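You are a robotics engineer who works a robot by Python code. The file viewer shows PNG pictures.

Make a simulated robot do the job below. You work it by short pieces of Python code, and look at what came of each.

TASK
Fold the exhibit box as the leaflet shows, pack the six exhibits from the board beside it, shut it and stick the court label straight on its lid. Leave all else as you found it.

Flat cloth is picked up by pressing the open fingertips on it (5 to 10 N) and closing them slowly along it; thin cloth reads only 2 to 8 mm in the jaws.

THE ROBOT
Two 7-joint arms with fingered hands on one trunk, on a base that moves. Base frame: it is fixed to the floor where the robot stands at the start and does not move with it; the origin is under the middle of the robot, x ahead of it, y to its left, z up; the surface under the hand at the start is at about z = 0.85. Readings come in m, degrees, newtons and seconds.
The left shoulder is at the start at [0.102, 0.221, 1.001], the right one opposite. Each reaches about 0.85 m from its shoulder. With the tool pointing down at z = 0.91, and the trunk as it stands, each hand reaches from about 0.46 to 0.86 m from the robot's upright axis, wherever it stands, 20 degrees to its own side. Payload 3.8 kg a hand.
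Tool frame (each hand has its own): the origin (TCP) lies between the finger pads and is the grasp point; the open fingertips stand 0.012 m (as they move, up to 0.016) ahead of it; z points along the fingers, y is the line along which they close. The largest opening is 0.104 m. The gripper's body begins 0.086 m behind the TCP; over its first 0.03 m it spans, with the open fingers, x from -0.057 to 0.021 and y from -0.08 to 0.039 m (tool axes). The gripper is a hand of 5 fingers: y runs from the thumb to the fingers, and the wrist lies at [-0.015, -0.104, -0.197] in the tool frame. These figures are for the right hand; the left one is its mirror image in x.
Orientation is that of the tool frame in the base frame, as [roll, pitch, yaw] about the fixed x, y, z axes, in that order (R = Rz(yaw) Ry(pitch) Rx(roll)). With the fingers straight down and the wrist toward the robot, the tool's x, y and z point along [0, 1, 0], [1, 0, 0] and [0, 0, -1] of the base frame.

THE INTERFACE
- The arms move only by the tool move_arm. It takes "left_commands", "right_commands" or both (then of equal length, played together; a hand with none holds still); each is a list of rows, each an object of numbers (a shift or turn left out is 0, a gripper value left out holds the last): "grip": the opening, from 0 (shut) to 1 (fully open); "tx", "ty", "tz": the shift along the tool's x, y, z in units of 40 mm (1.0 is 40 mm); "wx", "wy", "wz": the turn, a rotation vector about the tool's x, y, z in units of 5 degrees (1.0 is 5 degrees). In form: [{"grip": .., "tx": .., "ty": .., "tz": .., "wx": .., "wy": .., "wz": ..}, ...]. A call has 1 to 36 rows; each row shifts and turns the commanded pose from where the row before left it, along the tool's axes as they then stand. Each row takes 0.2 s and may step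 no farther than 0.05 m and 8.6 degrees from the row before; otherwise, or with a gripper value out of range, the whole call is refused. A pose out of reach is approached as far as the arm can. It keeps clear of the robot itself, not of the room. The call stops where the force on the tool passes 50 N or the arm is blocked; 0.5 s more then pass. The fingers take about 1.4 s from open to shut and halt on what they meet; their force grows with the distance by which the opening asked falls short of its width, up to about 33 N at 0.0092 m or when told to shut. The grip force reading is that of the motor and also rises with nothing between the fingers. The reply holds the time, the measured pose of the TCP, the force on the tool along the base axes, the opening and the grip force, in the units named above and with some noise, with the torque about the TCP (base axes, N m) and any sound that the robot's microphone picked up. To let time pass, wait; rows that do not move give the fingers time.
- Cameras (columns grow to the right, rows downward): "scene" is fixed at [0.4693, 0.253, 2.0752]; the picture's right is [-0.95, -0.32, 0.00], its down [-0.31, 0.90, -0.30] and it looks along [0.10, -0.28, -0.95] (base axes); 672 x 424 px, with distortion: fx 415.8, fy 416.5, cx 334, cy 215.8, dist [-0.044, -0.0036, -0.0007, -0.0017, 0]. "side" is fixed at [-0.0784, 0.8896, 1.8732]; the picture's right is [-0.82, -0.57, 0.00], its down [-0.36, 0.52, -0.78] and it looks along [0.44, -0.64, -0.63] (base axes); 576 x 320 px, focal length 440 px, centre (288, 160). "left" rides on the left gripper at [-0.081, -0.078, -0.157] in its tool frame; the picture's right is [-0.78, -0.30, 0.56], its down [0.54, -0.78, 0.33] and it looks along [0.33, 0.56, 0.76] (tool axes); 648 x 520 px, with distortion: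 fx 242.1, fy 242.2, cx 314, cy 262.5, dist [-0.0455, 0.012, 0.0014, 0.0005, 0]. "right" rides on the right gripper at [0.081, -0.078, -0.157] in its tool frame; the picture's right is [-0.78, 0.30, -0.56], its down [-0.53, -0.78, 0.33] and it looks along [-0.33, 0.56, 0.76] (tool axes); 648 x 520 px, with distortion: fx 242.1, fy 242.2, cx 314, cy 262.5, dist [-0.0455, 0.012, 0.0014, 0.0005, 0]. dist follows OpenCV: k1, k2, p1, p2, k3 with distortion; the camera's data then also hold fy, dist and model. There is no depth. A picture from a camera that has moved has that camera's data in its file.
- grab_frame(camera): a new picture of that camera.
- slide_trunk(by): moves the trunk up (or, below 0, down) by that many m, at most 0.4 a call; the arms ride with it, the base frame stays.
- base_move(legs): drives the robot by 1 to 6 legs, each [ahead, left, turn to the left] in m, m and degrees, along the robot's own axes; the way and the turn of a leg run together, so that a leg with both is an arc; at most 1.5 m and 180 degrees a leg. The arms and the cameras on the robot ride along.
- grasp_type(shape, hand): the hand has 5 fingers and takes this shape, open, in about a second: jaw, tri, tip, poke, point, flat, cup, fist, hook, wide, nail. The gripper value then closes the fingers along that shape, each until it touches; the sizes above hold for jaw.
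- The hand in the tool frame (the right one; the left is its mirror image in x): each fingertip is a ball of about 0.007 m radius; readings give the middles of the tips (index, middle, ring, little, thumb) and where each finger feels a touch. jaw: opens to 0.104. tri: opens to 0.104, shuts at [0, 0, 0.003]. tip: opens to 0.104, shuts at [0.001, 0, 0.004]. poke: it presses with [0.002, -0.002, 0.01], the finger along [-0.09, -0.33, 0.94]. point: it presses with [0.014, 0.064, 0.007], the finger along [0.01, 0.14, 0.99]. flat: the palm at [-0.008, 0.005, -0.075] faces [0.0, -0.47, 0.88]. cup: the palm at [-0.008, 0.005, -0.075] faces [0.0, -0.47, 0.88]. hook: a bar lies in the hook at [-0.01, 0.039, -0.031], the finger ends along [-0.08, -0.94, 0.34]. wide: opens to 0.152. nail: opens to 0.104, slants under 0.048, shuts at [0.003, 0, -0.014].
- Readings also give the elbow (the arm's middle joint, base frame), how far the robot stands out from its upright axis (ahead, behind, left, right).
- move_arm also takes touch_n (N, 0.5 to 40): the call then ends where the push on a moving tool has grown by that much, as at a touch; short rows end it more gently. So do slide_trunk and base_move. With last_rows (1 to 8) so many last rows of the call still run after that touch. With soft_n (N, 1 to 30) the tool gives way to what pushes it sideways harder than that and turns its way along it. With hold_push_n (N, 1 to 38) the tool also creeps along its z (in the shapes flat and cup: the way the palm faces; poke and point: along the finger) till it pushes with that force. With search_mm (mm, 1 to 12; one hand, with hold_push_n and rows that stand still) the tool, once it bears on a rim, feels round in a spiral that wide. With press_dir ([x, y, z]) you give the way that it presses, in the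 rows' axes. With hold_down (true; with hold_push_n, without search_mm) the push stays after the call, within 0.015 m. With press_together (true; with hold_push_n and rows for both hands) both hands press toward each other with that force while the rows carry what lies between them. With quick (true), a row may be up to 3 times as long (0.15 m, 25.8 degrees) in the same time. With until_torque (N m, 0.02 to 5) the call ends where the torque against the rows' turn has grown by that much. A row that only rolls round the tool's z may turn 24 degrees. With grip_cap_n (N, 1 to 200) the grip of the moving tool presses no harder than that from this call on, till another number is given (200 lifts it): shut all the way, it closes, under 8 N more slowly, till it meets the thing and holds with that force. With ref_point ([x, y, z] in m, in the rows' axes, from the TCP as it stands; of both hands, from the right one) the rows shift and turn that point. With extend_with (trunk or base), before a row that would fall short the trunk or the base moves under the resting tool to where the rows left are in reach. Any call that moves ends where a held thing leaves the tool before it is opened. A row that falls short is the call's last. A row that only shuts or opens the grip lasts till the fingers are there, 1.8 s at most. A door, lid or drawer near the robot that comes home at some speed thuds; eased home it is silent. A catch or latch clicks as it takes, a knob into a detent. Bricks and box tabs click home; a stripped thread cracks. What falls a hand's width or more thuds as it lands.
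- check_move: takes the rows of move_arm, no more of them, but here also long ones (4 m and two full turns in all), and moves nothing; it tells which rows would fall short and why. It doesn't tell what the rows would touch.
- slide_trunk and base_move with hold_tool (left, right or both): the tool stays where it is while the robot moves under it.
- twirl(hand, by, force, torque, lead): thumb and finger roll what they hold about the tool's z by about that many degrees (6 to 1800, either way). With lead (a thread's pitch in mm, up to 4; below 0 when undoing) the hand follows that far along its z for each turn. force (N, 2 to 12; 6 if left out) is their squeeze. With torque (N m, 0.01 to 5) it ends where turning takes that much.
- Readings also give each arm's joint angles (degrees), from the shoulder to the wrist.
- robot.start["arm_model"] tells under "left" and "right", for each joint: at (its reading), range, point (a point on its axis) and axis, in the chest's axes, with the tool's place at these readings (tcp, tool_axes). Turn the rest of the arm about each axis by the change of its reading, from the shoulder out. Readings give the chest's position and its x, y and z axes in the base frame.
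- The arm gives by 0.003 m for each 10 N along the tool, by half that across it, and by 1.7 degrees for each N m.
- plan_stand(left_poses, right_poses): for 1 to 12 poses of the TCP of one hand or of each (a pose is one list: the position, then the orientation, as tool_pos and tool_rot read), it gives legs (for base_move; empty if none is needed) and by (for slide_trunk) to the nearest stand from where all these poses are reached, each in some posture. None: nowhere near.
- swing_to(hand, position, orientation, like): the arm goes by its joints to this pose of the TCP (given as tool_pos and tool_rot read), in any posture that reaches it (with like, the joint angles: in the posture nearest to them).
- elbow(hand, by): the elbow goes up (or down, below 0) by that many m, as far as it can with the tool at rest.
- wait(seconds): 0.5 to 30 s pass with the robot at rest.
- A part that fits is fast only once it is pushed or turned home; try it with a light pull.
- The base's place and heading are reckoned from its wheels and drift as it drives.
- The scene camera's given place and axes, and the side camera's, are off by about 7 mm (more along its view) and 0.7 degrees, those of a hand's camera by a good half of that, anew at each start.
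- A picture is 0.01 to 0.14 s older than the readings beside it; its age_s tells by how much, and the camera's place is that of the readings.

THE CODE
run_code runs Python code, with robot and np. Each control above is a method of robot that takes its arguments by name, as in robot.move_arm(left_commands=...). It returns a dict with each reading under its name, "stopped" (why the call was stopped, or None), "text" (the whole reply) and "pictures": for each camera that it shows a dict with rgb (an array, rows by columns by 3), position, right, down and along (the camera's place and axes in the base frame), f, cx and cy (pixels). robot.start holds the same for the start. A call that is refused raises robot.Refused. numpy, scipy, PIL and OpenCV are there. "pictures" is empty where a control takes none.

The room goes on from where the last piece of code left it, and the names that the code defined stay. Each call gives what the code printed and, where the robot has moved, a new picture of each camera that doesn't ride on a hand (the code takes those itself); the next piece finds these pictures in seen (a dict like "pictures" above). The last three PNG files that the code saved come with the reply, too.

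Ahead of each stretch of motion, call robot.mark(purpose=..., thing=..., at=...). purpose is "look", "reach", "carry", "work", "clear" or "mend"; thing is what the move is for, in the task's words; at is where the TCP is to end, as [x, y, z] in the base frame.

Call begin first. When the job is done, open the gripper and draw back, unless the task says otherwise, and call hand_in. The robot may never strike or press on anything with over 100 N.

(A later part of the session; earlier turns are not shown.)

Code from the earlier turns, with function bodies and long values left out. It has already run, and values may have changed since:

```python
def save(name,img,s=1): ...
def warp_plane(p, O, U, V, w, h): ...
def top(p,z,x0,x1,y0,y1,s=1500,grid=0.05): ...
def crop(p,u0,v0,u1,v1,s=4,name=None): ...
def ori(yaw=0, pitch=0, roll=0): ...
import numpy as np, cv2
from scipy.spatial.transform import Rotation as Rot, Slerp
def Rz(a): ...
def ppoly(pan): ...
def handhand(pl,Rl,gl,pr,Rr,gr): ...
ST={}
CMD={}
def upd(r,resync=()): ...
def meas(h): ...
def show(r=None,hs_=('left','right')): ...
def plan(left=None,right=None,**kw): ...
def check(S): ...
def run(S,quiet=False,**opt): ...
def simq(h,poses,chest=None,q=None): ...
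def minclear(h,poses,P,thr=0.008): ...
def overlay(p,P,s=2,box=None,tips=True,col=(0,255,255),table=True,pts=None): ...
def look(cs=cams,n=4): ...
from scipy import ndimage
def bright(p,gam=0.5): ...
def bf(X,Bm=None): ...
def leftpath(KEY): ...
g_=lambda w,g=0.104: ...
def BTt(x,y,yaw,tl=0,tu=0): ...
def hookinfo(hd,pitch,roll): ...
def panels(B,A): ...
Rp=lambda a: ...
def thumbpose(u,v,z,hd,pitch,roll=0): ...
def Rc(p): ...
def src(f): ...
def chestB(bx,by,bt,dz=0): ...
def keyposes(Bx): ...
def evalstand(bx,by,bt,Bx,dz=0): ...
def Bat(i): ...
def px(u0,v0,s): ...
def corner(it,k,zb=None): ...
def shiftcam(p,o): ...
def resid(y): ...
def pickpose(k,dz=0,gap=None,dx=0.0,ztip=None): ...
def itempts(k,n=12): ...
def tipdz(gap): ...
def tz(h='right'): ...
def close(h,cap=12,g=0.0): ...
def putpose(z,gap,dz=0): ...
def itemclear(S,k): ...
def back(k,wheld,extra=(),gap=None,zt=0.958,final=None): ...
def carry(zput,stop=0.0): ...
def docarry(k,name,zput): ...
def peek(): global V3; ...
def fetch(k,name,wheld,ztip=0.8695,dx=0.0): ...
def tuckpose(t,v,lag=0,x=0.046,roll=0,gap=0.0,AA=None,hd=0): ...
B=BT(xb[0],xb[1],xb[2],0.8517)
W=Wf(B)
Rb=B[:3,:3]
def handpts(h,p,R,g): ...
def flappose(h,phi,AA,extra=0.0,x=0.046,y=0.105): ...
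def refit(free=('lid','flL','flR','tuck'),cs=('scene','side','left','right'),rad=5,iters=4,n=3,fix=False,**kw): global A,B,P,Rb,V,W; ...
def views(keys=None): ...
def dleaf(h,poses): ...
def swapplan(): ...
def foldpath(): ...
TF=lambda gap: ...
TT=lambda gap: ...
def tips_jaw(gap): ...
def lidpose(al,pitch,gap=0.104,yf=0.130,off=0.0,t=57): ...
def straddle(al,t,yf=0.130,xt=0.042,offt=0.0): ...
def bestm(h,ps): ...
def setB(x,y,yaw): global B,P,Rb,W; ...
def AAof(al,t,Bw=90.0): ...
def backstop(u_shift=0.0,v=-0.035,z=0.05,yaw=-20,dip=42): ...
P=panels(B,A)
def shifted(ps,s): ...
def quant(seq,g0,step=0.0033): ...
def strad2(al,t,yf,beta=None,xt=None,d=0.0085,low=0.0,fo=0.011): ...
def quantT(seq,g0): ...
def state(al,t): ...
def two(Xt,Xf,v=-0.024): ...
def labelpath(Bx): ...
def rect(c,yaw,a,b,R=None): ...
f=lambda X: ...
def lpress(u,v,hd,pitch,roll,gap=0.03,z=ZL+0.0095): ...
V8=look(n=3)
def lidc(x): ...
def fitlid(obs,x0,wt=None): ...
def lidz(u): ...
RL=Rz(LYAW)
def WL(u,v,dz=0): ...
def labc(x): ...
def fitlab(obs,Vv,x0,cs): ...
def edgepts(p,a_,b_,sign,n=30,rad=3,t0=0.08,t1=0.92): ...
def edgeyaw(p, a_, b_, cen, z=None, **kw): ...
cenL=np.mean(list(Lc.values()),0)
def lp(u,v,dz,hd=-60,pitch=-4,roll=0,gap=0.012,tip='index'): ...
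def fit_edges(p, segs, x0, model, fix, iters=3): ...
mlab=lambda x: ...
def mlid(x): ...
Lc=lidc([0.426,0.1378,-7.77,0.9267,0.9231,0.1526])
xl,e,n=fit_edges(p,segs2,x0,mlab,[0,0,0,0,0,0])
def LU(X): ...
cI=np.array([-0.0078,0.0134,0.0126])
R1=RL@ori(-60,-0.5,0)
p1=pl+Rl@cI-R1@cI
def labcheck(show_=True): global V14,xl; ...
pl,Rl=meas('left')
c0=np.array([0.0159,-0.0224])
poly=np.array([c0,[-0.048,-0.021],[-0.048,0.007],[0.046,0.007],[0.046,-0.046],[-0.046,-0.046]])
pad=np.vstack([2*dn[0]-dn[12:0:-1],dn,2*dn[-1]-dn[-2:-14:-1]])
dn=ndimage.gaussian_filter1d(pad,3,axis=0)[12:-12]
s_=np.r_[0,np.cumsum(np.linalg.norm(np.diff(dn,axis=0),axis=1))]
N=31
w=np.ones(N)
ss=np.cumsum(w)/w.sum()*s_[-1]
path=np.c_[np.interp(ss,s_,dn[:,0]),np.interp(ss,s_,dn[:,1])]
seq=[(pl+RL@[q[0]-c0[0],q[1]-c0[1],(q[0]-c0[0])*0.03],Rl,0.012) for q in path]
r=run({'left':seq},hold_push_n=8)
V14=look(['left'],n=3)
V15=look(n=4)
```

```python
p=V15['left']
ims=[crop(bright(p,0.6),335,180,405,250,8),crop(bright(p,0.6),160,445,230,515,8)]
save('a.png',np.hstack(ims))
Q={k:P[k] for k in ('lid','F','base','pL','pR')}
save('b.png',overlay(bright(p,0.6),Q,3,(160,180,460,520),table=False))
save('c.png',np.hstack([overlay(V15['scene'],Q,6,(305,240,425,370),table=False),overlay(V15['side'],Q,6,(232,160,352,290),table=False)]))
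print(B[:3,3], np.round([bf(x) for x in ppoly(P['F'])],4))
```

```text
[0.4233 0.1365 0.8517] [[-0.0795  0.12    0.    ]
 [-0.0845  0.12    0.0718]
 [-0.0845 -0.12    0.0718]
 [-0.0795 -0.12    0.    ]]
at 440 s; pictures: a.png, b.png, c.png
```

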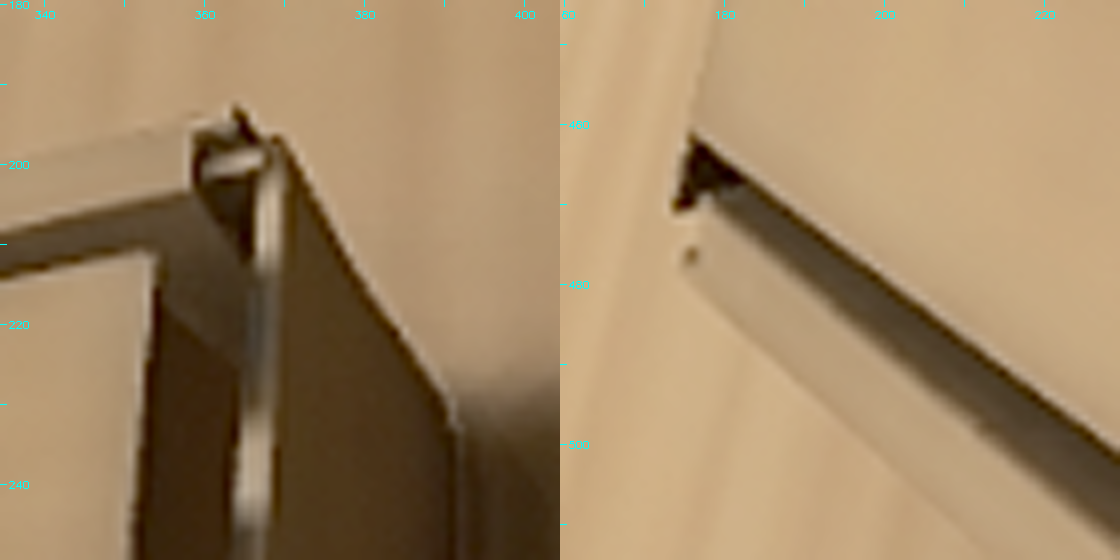

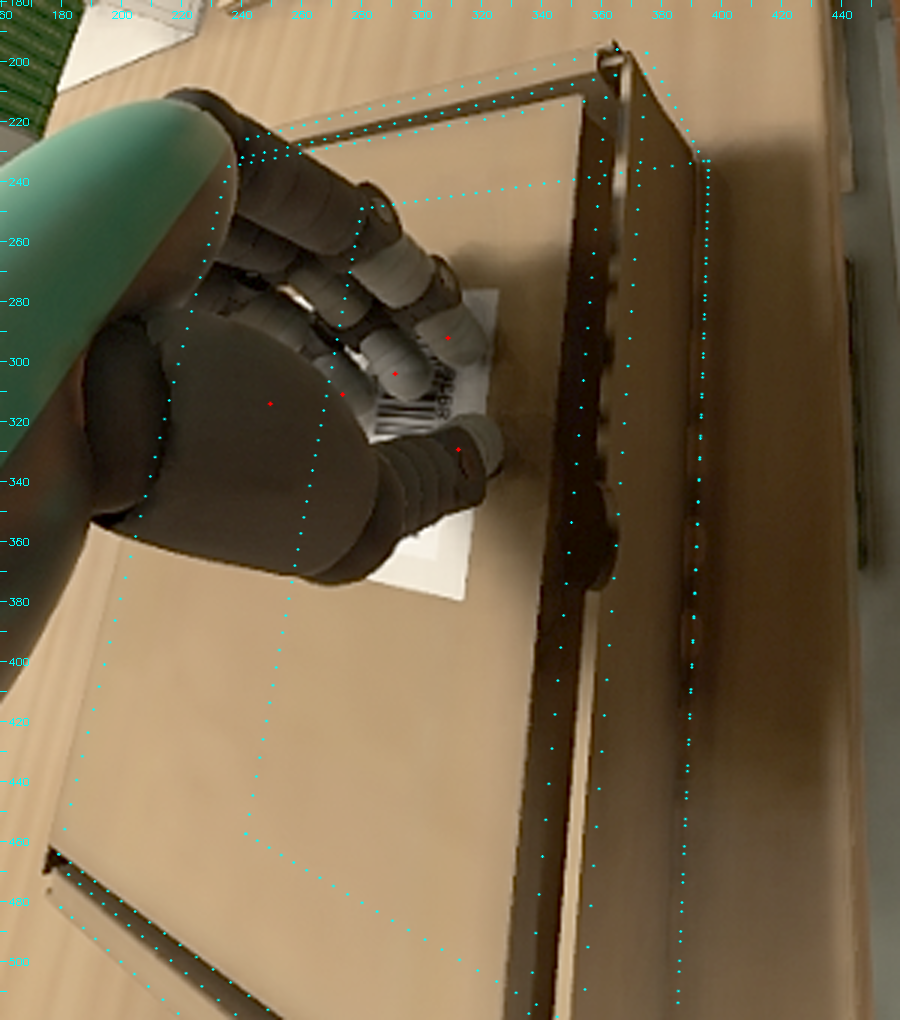

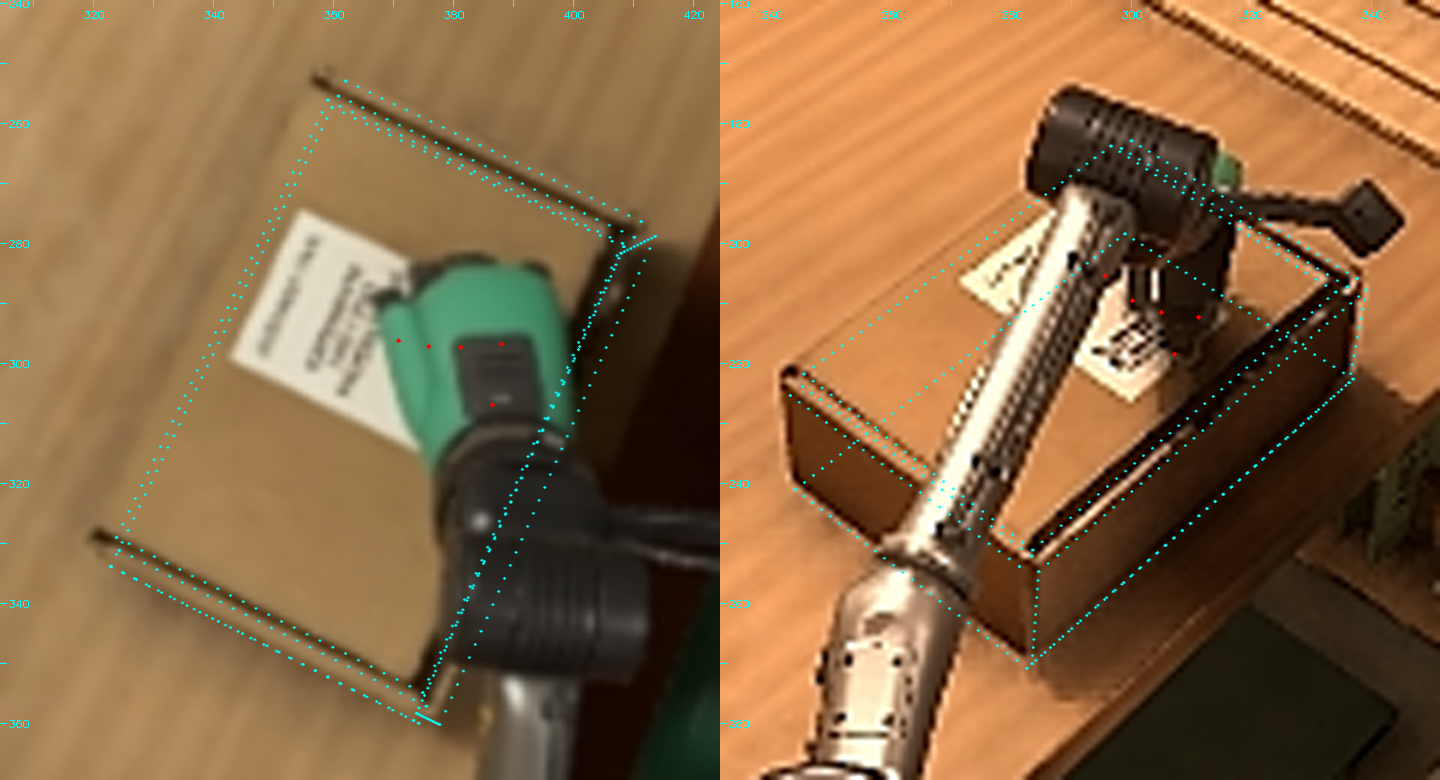

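```python
for k in('pL','sL','iL','eBL','eFL','B','tuck','flL'): print(k,np.round([bf(x) for x in ppoly(P[k])],4).tolist())
def rect_view(p,z,u0,u1,v0,v1,s=6000):
    o=W(u1,v1,0); o[2]=z
    im=warp_plane(p,o,Rb@[0,v0-v1,0],Rb@[u0-u1,0,0],int((v1-v0)*s),int((u1-u0)*s)).copy()
    for u in np.arange(np.ceil(u0/0.005)*0.005,u1,0.005):
        r_=int((u1-u)*s); cv2.line(im,(0,r_),(10,r_),(0,255,255),1); cv2.putText(im,'%.3f'%u,(12,r_+4),0,0.35,(0,255,255),1); cv2.line(im,(im.shape[1]-10,r_),(im.shape[1],r_),(0,255,255),1)
    return im
rows=[]
for (u0,u1,z) in((0.065,0.10,0.9255),(-0.095,-0.06,0.9245)):
    rows.append(np.hstack([rect_view(bright(Vv['left'],0.7),z,u0,u1,v0,v0+0.04,8000) for Vv,v0 in((V8,0.095),(V8,-0.135),(V15,0.095),(V15,-0.135))]))
save('a.png',np.vstack(rows))
save('b.png',np.hstack([rect_view(bright(V15['left'],0.6),0.8503,-0.11,-0.05,-0.14,0.06,6000)]))
```

```text
pL [[0.076, 0.1235, 0.0715], [0.076, 0.1155, 0.0715], [-0.076, 0.1155, 0.0715], [-0.076, 0.1235, 0.0715]]
sL [[0.079, 0.1235, 0.0], [0.079, 0.1235, 0.0715], [-0.079, 0.1235, 0.0715], [-0.079, 0.1235, 0.0]]
iL [[0.075, 0.1155, 0.0715], [0.0725, 0.1155, 0.0025], [-0.0725, 0.1155, 0.0025], [-0.075, 0.1155, 0.0715]]
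eBL [[0.0795, 0.12, 0.003], [0.0065, 0.12, 0.003], [0.0065, 0.12, 0.054], [0.0305, 0.12, 0.067], [0.0795, 0.12, 0.07]]
eFL [[-0.0797, 0.12, 0.003], [-0.0069, 0.12, 0.0081], [-0.0104, 0.12, 0.059], [-0.0353, 0.12, 0.0703], [-0.0844, 0.12, 0.0698]]
B [[0.0795, -0.12, 0.0], [0.0795, -0.12, 0.074], [0.0795, 0.12, 0.074], [0.0795, 0.12, 0.0]]
tuck [[-0.0724, -0.107, 0.0687], [-0.0759, -0.107, 0.0188], [-0.0767, -0.102, 0.0078], [-0.077, -0.09, 0.0029], [-0.077, 0.09, 0.0029], [-0.0767, 0.102, 0.0078], [-0.0759, 0.107, 0.0188], [-0.0724, 0.107, 0.0687]]
flL [[0.0785, 0.111, 0.074], [0.074, 0.111, 0.0588], [0.0616, 0.111, 0.0414], [0.0393, 0.111, 0.0226], [0.0148, 0.111, 0.0077], [-0.0402, 0.111, 0.0058], [-0.0654, 0.111, 0.0689]]
at 440 s; pictures: a.png, b.png
```

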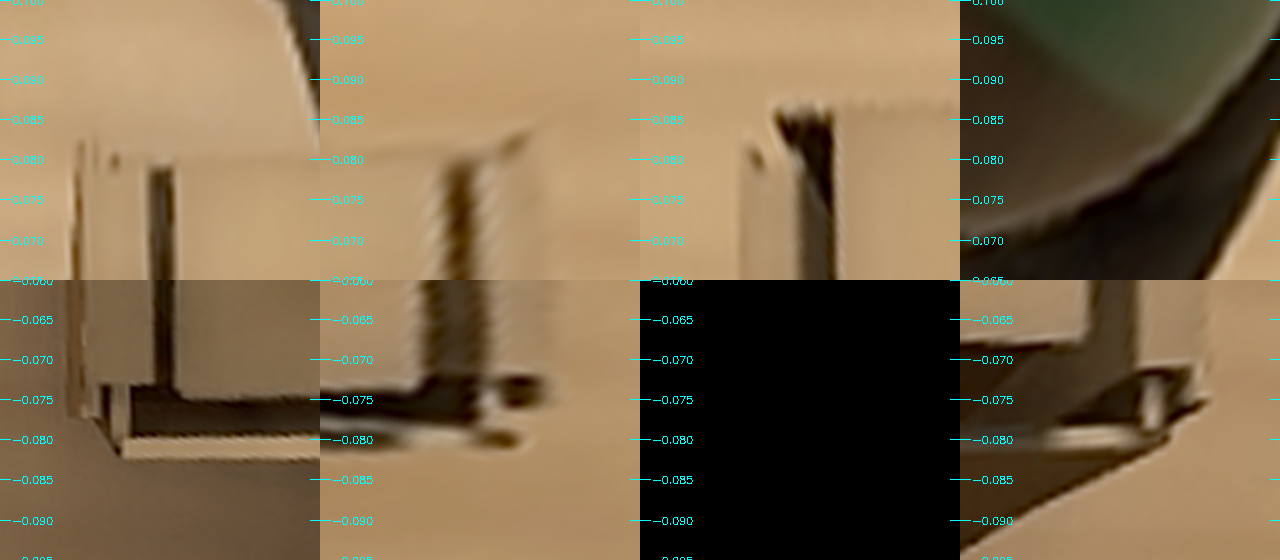

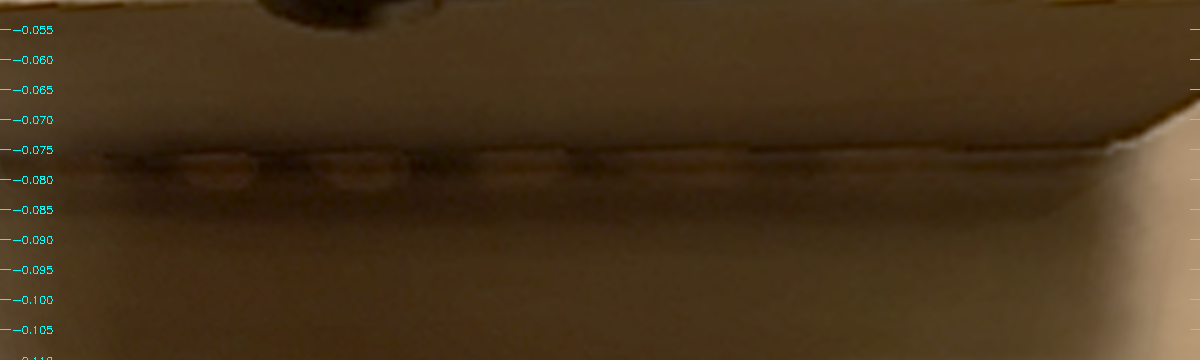

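```python
pl,Rl=meas('left'); CMD['left']=[pl,Rl,0.012]
d_=RL@np.array([0.046,0.018,0])
seq=[(pl+d_*f_+[0,0,z_],Rl,0.012) for f_,z_ in((0.0,0.004),(0.2,0.008),(0.55,0.009),(0.88,0.008),(1.0,0.004))]
robot.mark(purpose='work',thing='court label (press its middle)',at=[float(x) for x in pl+d_])
r=run({'left':seq})
r=robot.move_arm(left_commands=[{} for _ in range(7)],hold_push_n=14)
ST.clear(); upd(r,('left',)); show(r,('left',)); CMD['left'][2]=0.012
print([np.round(LU(t),4) for t in tz('left') if t])
pl,Rl=meas('left')
LE=(np.array([0.40,0.36,1.06]),ori(-50,15),0.09)
S=plan(left=[(pl+[0,0.004,0.035],Rl,0.025),(np.array([0.415,0.23,1.035]),ori(-60,8),0.06),LE],vp=0.032)
check(S); print([ (x[0].tolist(),x[1]) for x in simq('left',S['left'])[::3]], minclear('left',S['left'][1:],P,0.012))
```

```text
t 441.2 stopped: None
  left [0.4249, 0.1262, 0.9352] [-179.2, 0.1, 22.0] err [-2.2  0.1 -4.2] 0.4 F [-0.9, -0.5, 1.7] T [-0.02, 0.03, -0.04] gap 0.0137 0.0 q [ 87  34 -69 101  80 -68   2] el [0.2638, 0.5175, 1.0566]
   left_touch : [[-0.0087, 0.013, 0.0118], [0.0144, 0.0109, 0.0106], None, None, None]
   left joints allow a turn about the tool's z of : [110.0, -190.0]
t 443.1 stopped: None
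  left [0.4236, 0.1255, 0.9357] [180.0, -0.2, 22.0] err [0. 0. 0.] 0.0 F [-0.3, 0.7, 16.2] T [-0.08, -0.03, -0.01] gap 0.0132 0.1 q [ 87  34 -69 101  79 -68   2] el [0.2656, 0.5176, 1.0523]
   left_mean force : [0.34, -0.85, 11.91]
   left_touch : [[-0.0075, 0.0122, 0.0112], [0.0109, 0.0098, 0.0109], None, None, [-0.0035, -0.0179, 0.0128]]
   right_mean force : [-0.26, 0.19, -0.02]
   left joints allow a turn about the tool's z of : [110.0, -190.0]
[array([-0.0021, -0.0251,  0.9245]), array([ 0.0126, -0.0139,  0.9248]), array([-0.0136,  0.003 ,  0.9229])]
check 11 rows: every row is in reach
left fingertips at the last pose, as now bent (base frame): [[0.405, 0.346, 1.053], [0.418, 0.356, 1.053], [0.431, 0.366, 1.057], [0.442, 0.376, 1.069], [0.394, 0.369, 1.047]]
[([88, 34, -68, 101, 80, -69, 2], np.float64(0.0)), ([90, 43, -62, 108, 85, -71, 5], np.float64(0.0)), ([87, 62, -54, 117, 92, -68, 4], np.float64(0.0)), ([82, 82, -48, 123, 103, -60, -2], np.float64(0.0))] []
at 443 s; pictures: scene, side
```

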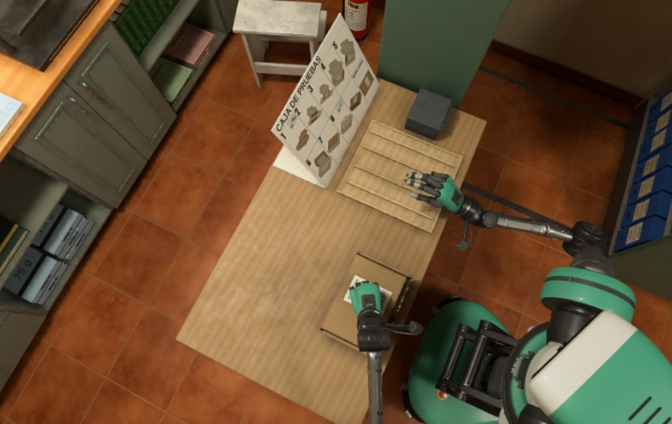

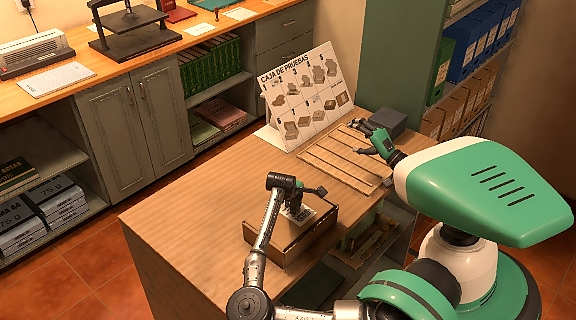

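```python
LE=(np.array([0.45,0.31,1.07]),ori(-72,8),0.09)
S=plan(left=[(pl+[0,0.004,0.04],Rl,0.025),(np.array([0.435,0.21,1.04]),ori(-70,4),0.06),LE],vp=0.032)
S['left']=quant(S['left'],0.012)
check(S); print(minclear('left',S['left'][1:],P,0.012))
robot.mark(purpose='clear',thing='exhibit box',at=[float(x) for x in LE[0]])
r=run(S)
V16=look(n=4)
save('a.png',bright(V16['left'],0.75)['rgb'],1.7)
save('b.png',np.hstack([crop(V16['scene'],305,240,425,370,6),crop(V16['side'],232,160,352,290,6)]))
save('c.png',top(V16['left'],0.924,0.31,0.54,-0.01,0.28,s=3400,grid=0.05))
```

```text
check 10 rows: every row is in reach
left fingertips at the last pose, as now bent (base frame): [[0.45, 0.296, 1.061], [0.466, 0.301, 1.061], [0.482, 0.304, 1.064], [0.497, 0.308, 1.076], [0.448, 0.322, 1.057]]
[]
t 445.6 stopped: None
  left [0.4531, 0.3094, 1.0623] [172.6, 0.3, 18.1] err [ 3.1 -0.6 -7.7] 0.7 F [-0.7, 0.8, 0.2] T [-0.03, 0.0, 0.0] gap 0.0921 0.1 q [ 88  57 -49  98 106 -80 -24] el [0.2039, 0.6138, 1.0836]
   left joints allow a turn about the tool's z of : [110.0, -210.0]
at 446 s; pictures: scene, side, a.png, b.png, c.png
```

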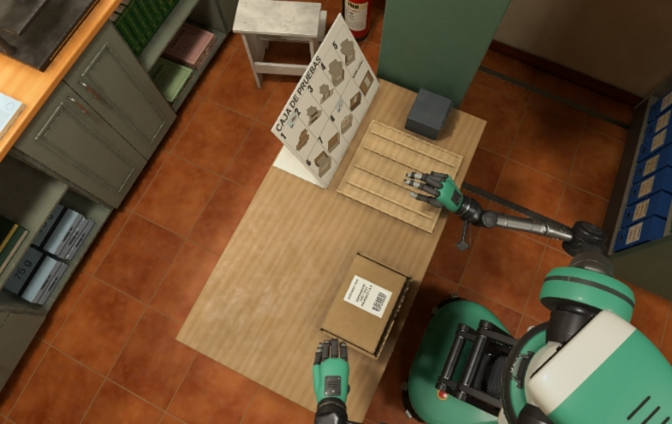

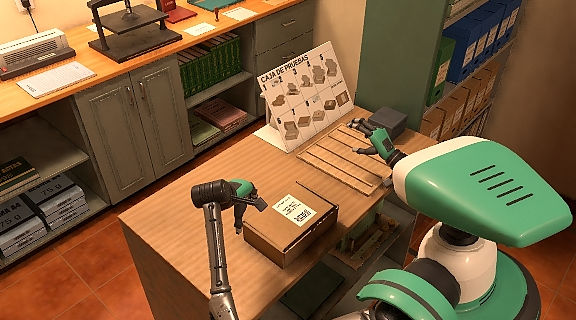

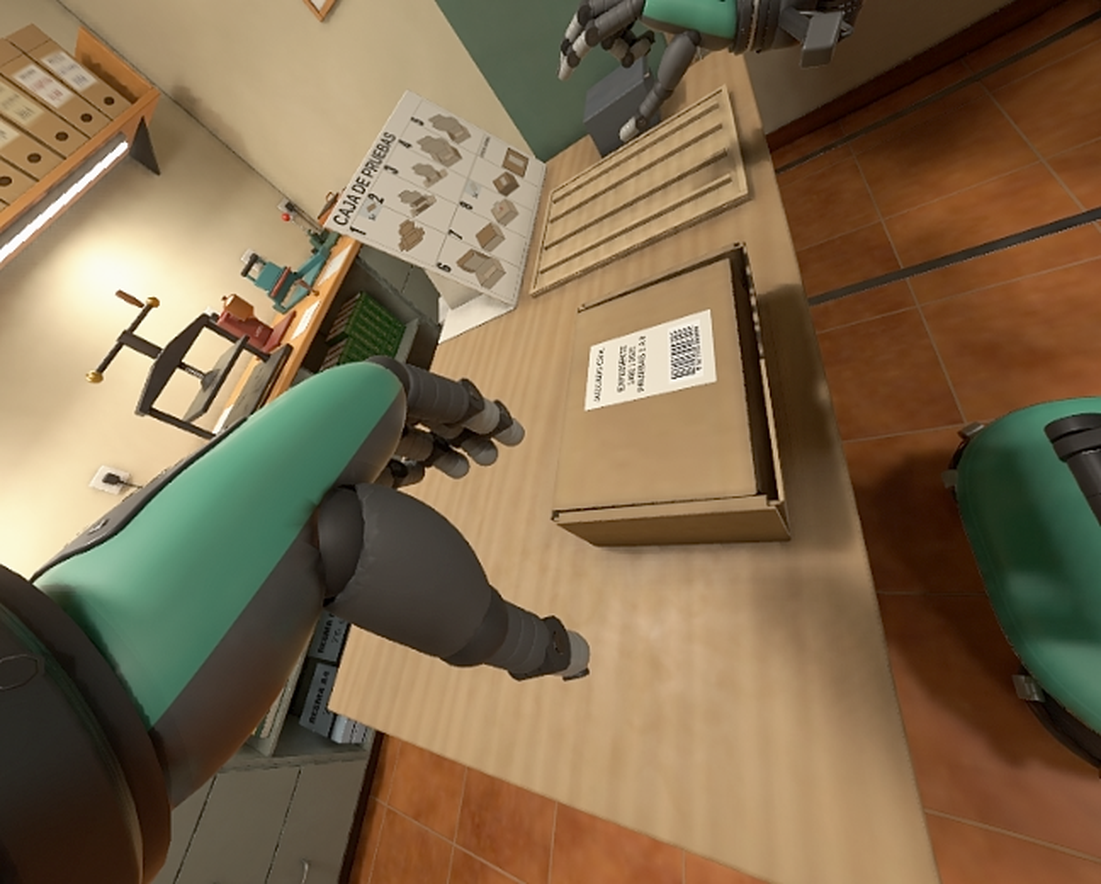

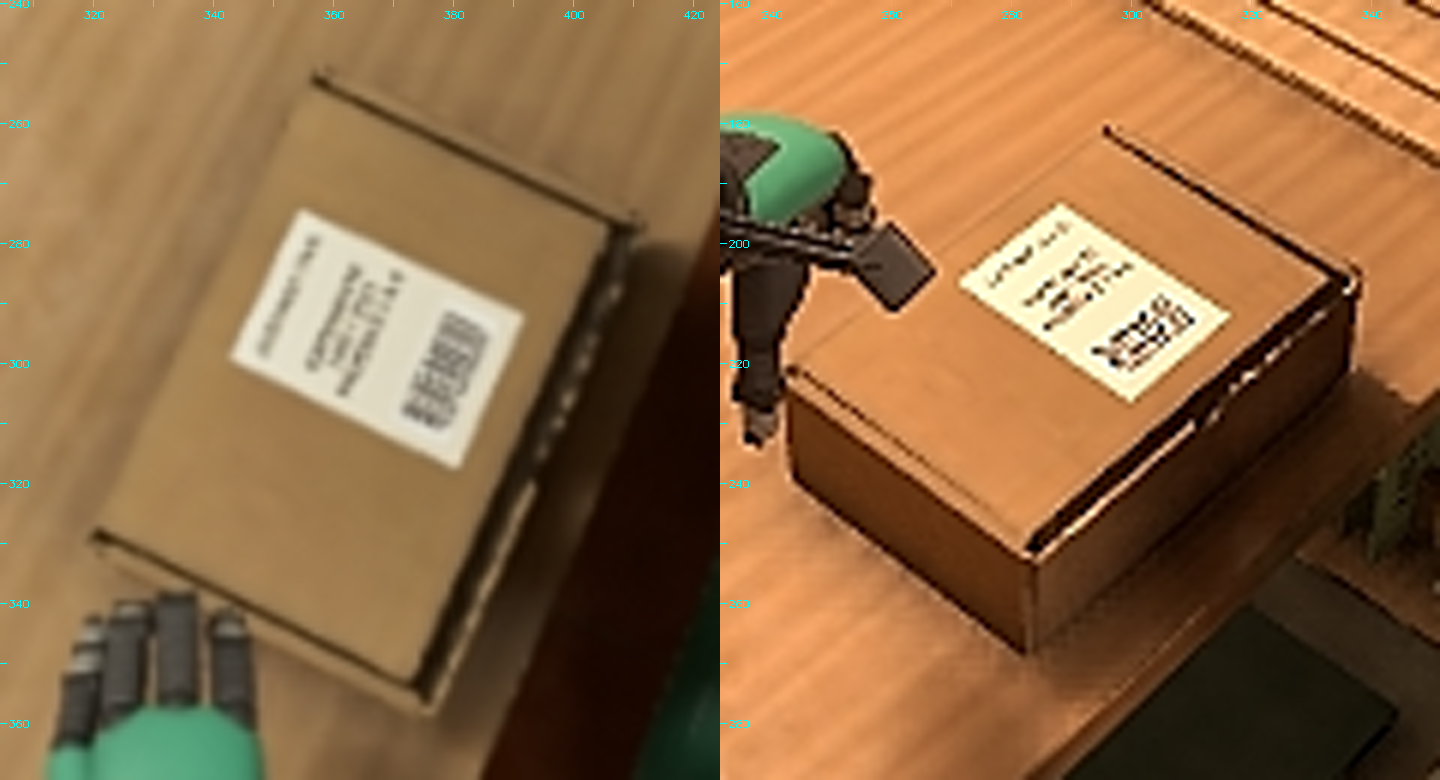

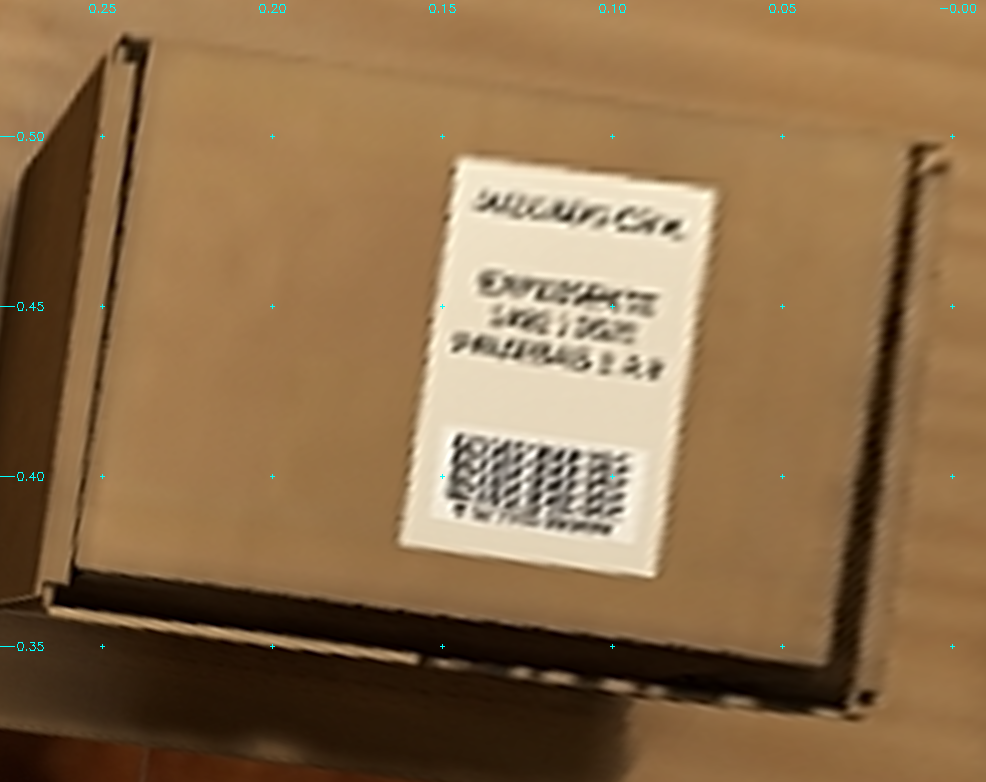

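```python
r=robot.wait(seconds=5); ST.clear(); upd(r)
V17=look(n=4); p=V17['left']
xl,e,n=fit_edges(p,[('FR','BR',0.05,0.95),('FL','BL',0.05,0.95),('FR','FL',0.05,0.95),('BR','BL',0.05,0.95)],[0.432,0.1155,0.924,-7.5,-1.8,0],mlab,[0,0,0,0,0,0]); print('label',np.round(xl,4),e,n)
Lc2=lidc([0.4335,0.136,-7.7,0.926,0.9225,0.1526]); cen2=np.mean(list(Lc2.values()),0)
for nm,Vv in(('t446',V16),('t451',V17)):
    q=Vv['left']; print(nm,'lid left',edgeyaw(q,Lc2['FL'],Lc2['BL'],cen2,rad=2.5),'right',edgeyaw(q,Lc2['FR'],Lc2['BR'],cen2,rad=3),'front',edgeyaw(q,Lc2['FR'],Lc2['FL'],cen2,rad=3))
print('label centre on lid (u,v)',np.round(Rz(-7.7).T@(xl[:3]-cen2),4))
s0=robot.start['pictures']['scene']['rgb']; s1=V17['scene']['rgb']
save('a.png',np.vstack([s0,s1]),1.4)
save('b.png',np.vstack([np.hstack([crop(Vv['scene'],305,240,425,370,5),crop(Vv['side'],232,160,352,290,5)]) for Vv in (V16,V17)]))
print(r['left_finger_gap'],r['right_finger_gap'],r['left_force'],r['right_force'])
```

```text
label [ 0.4317  0.1139  0.9208 -7.3879 -1.6917  0.181 ] 0.09 [30, 30, 30, 30]
t446 lid left (np.float64(-7.67), np.float64(-1.3), 29, np.float64(0.18)) right (np.float64(-7.96), np.float64(0.9), 28, np.float64(0.21)) front (np.float64(82.46), np.float64(0.8), 30, np.float64(0.18))
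t451 lid left (np.float64(-7.65), np.float64(-1.4), 28, np.float64(0.15)) right (np.float64(-8.01), np.float64(-0.1), 30, np.float64(0.27)) front (np.float64(82.49), np.float64(0.2), 29, np.float64(0.19))
label centre on lid (u,v) [ 0.0012 -0.0221 -0.0035]
0.0917 0.0824 [-0.4, -0.3, -0.7] [0.1, -1.2, 0.0]
at 451 s; pictures: scene, side, a.png, b.png
```

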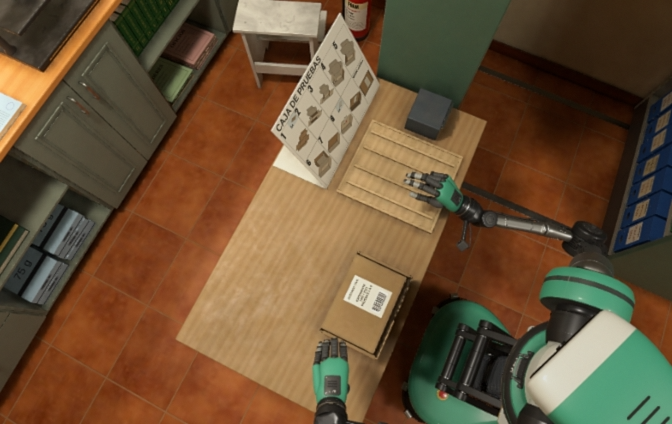

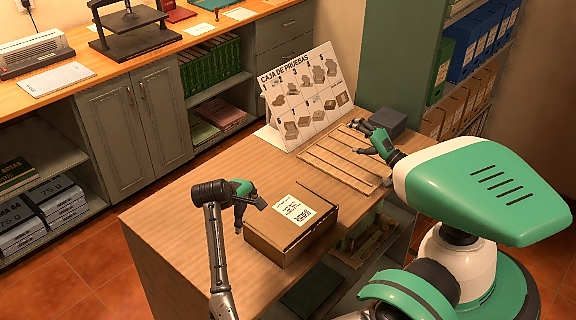

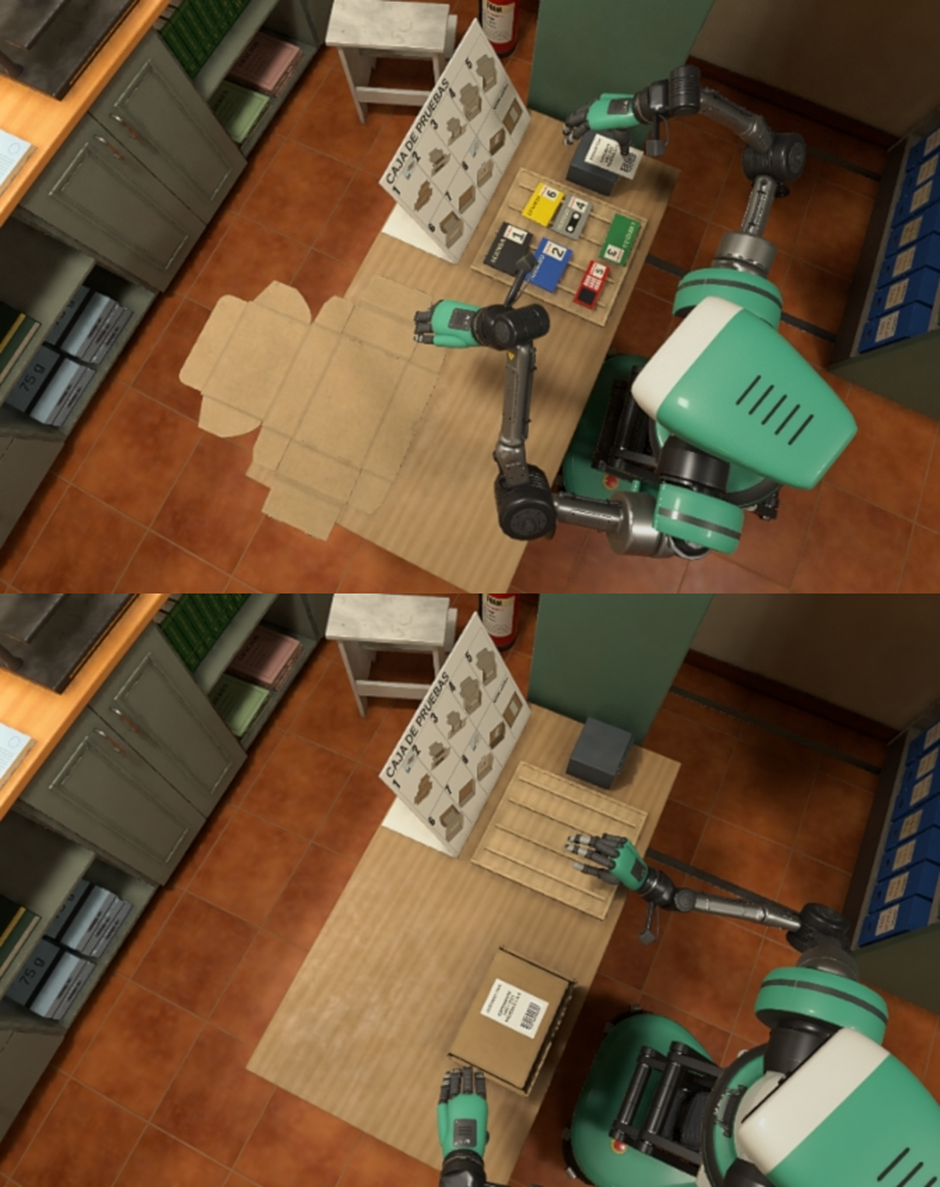

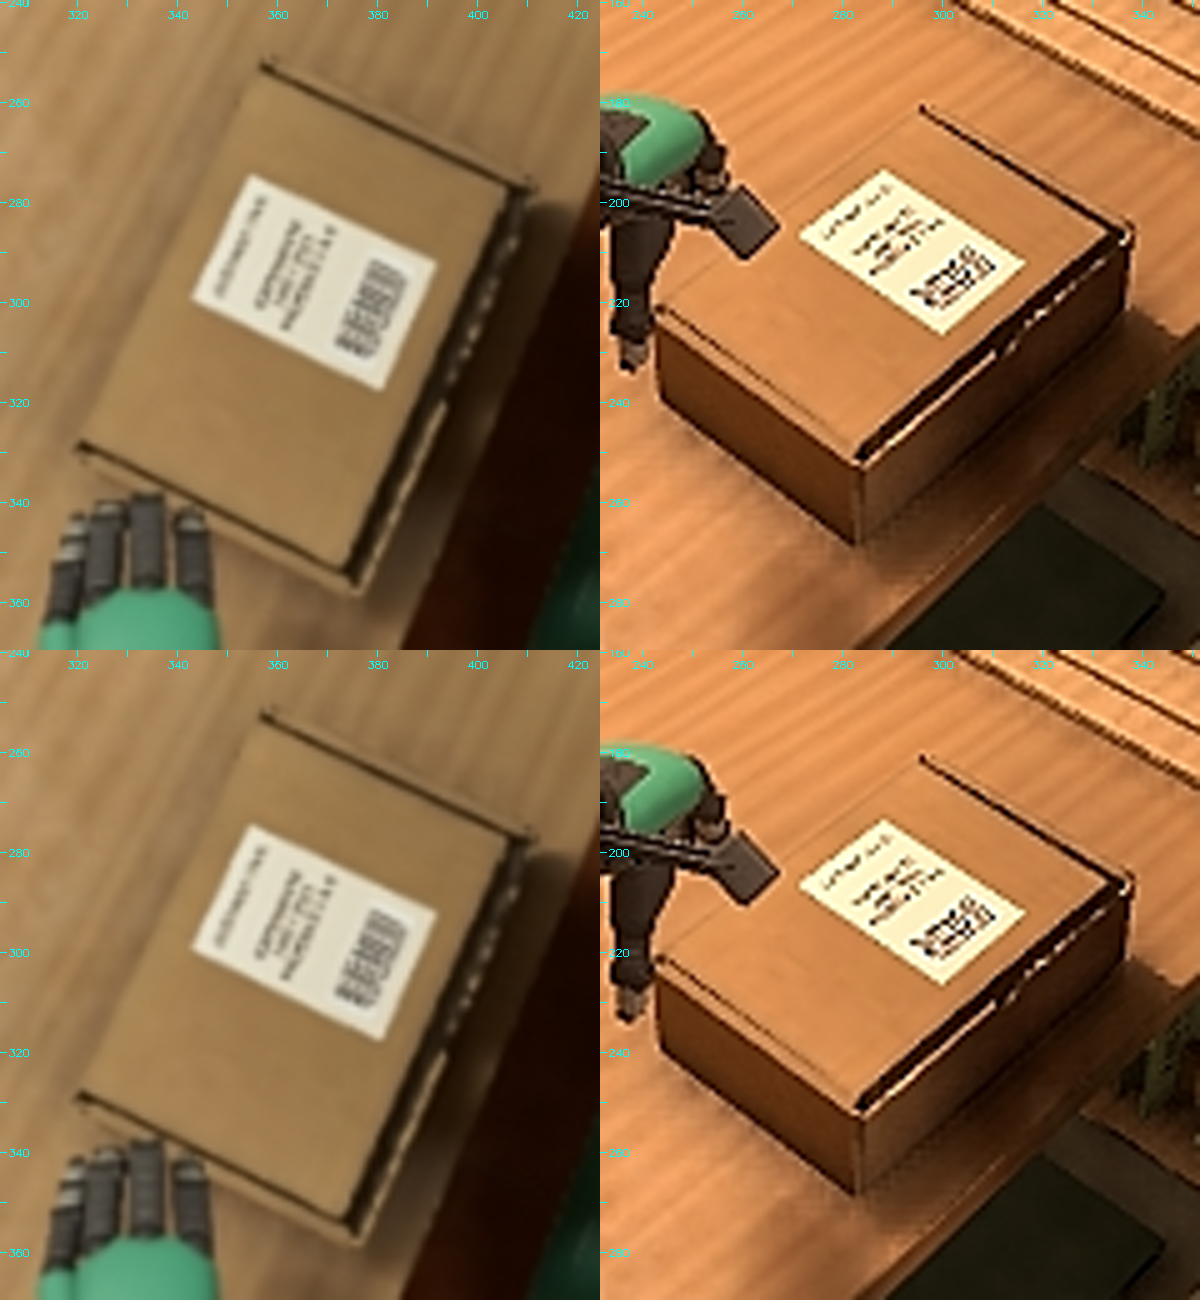

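Request:
hand_in()

```text
Handed in.
```

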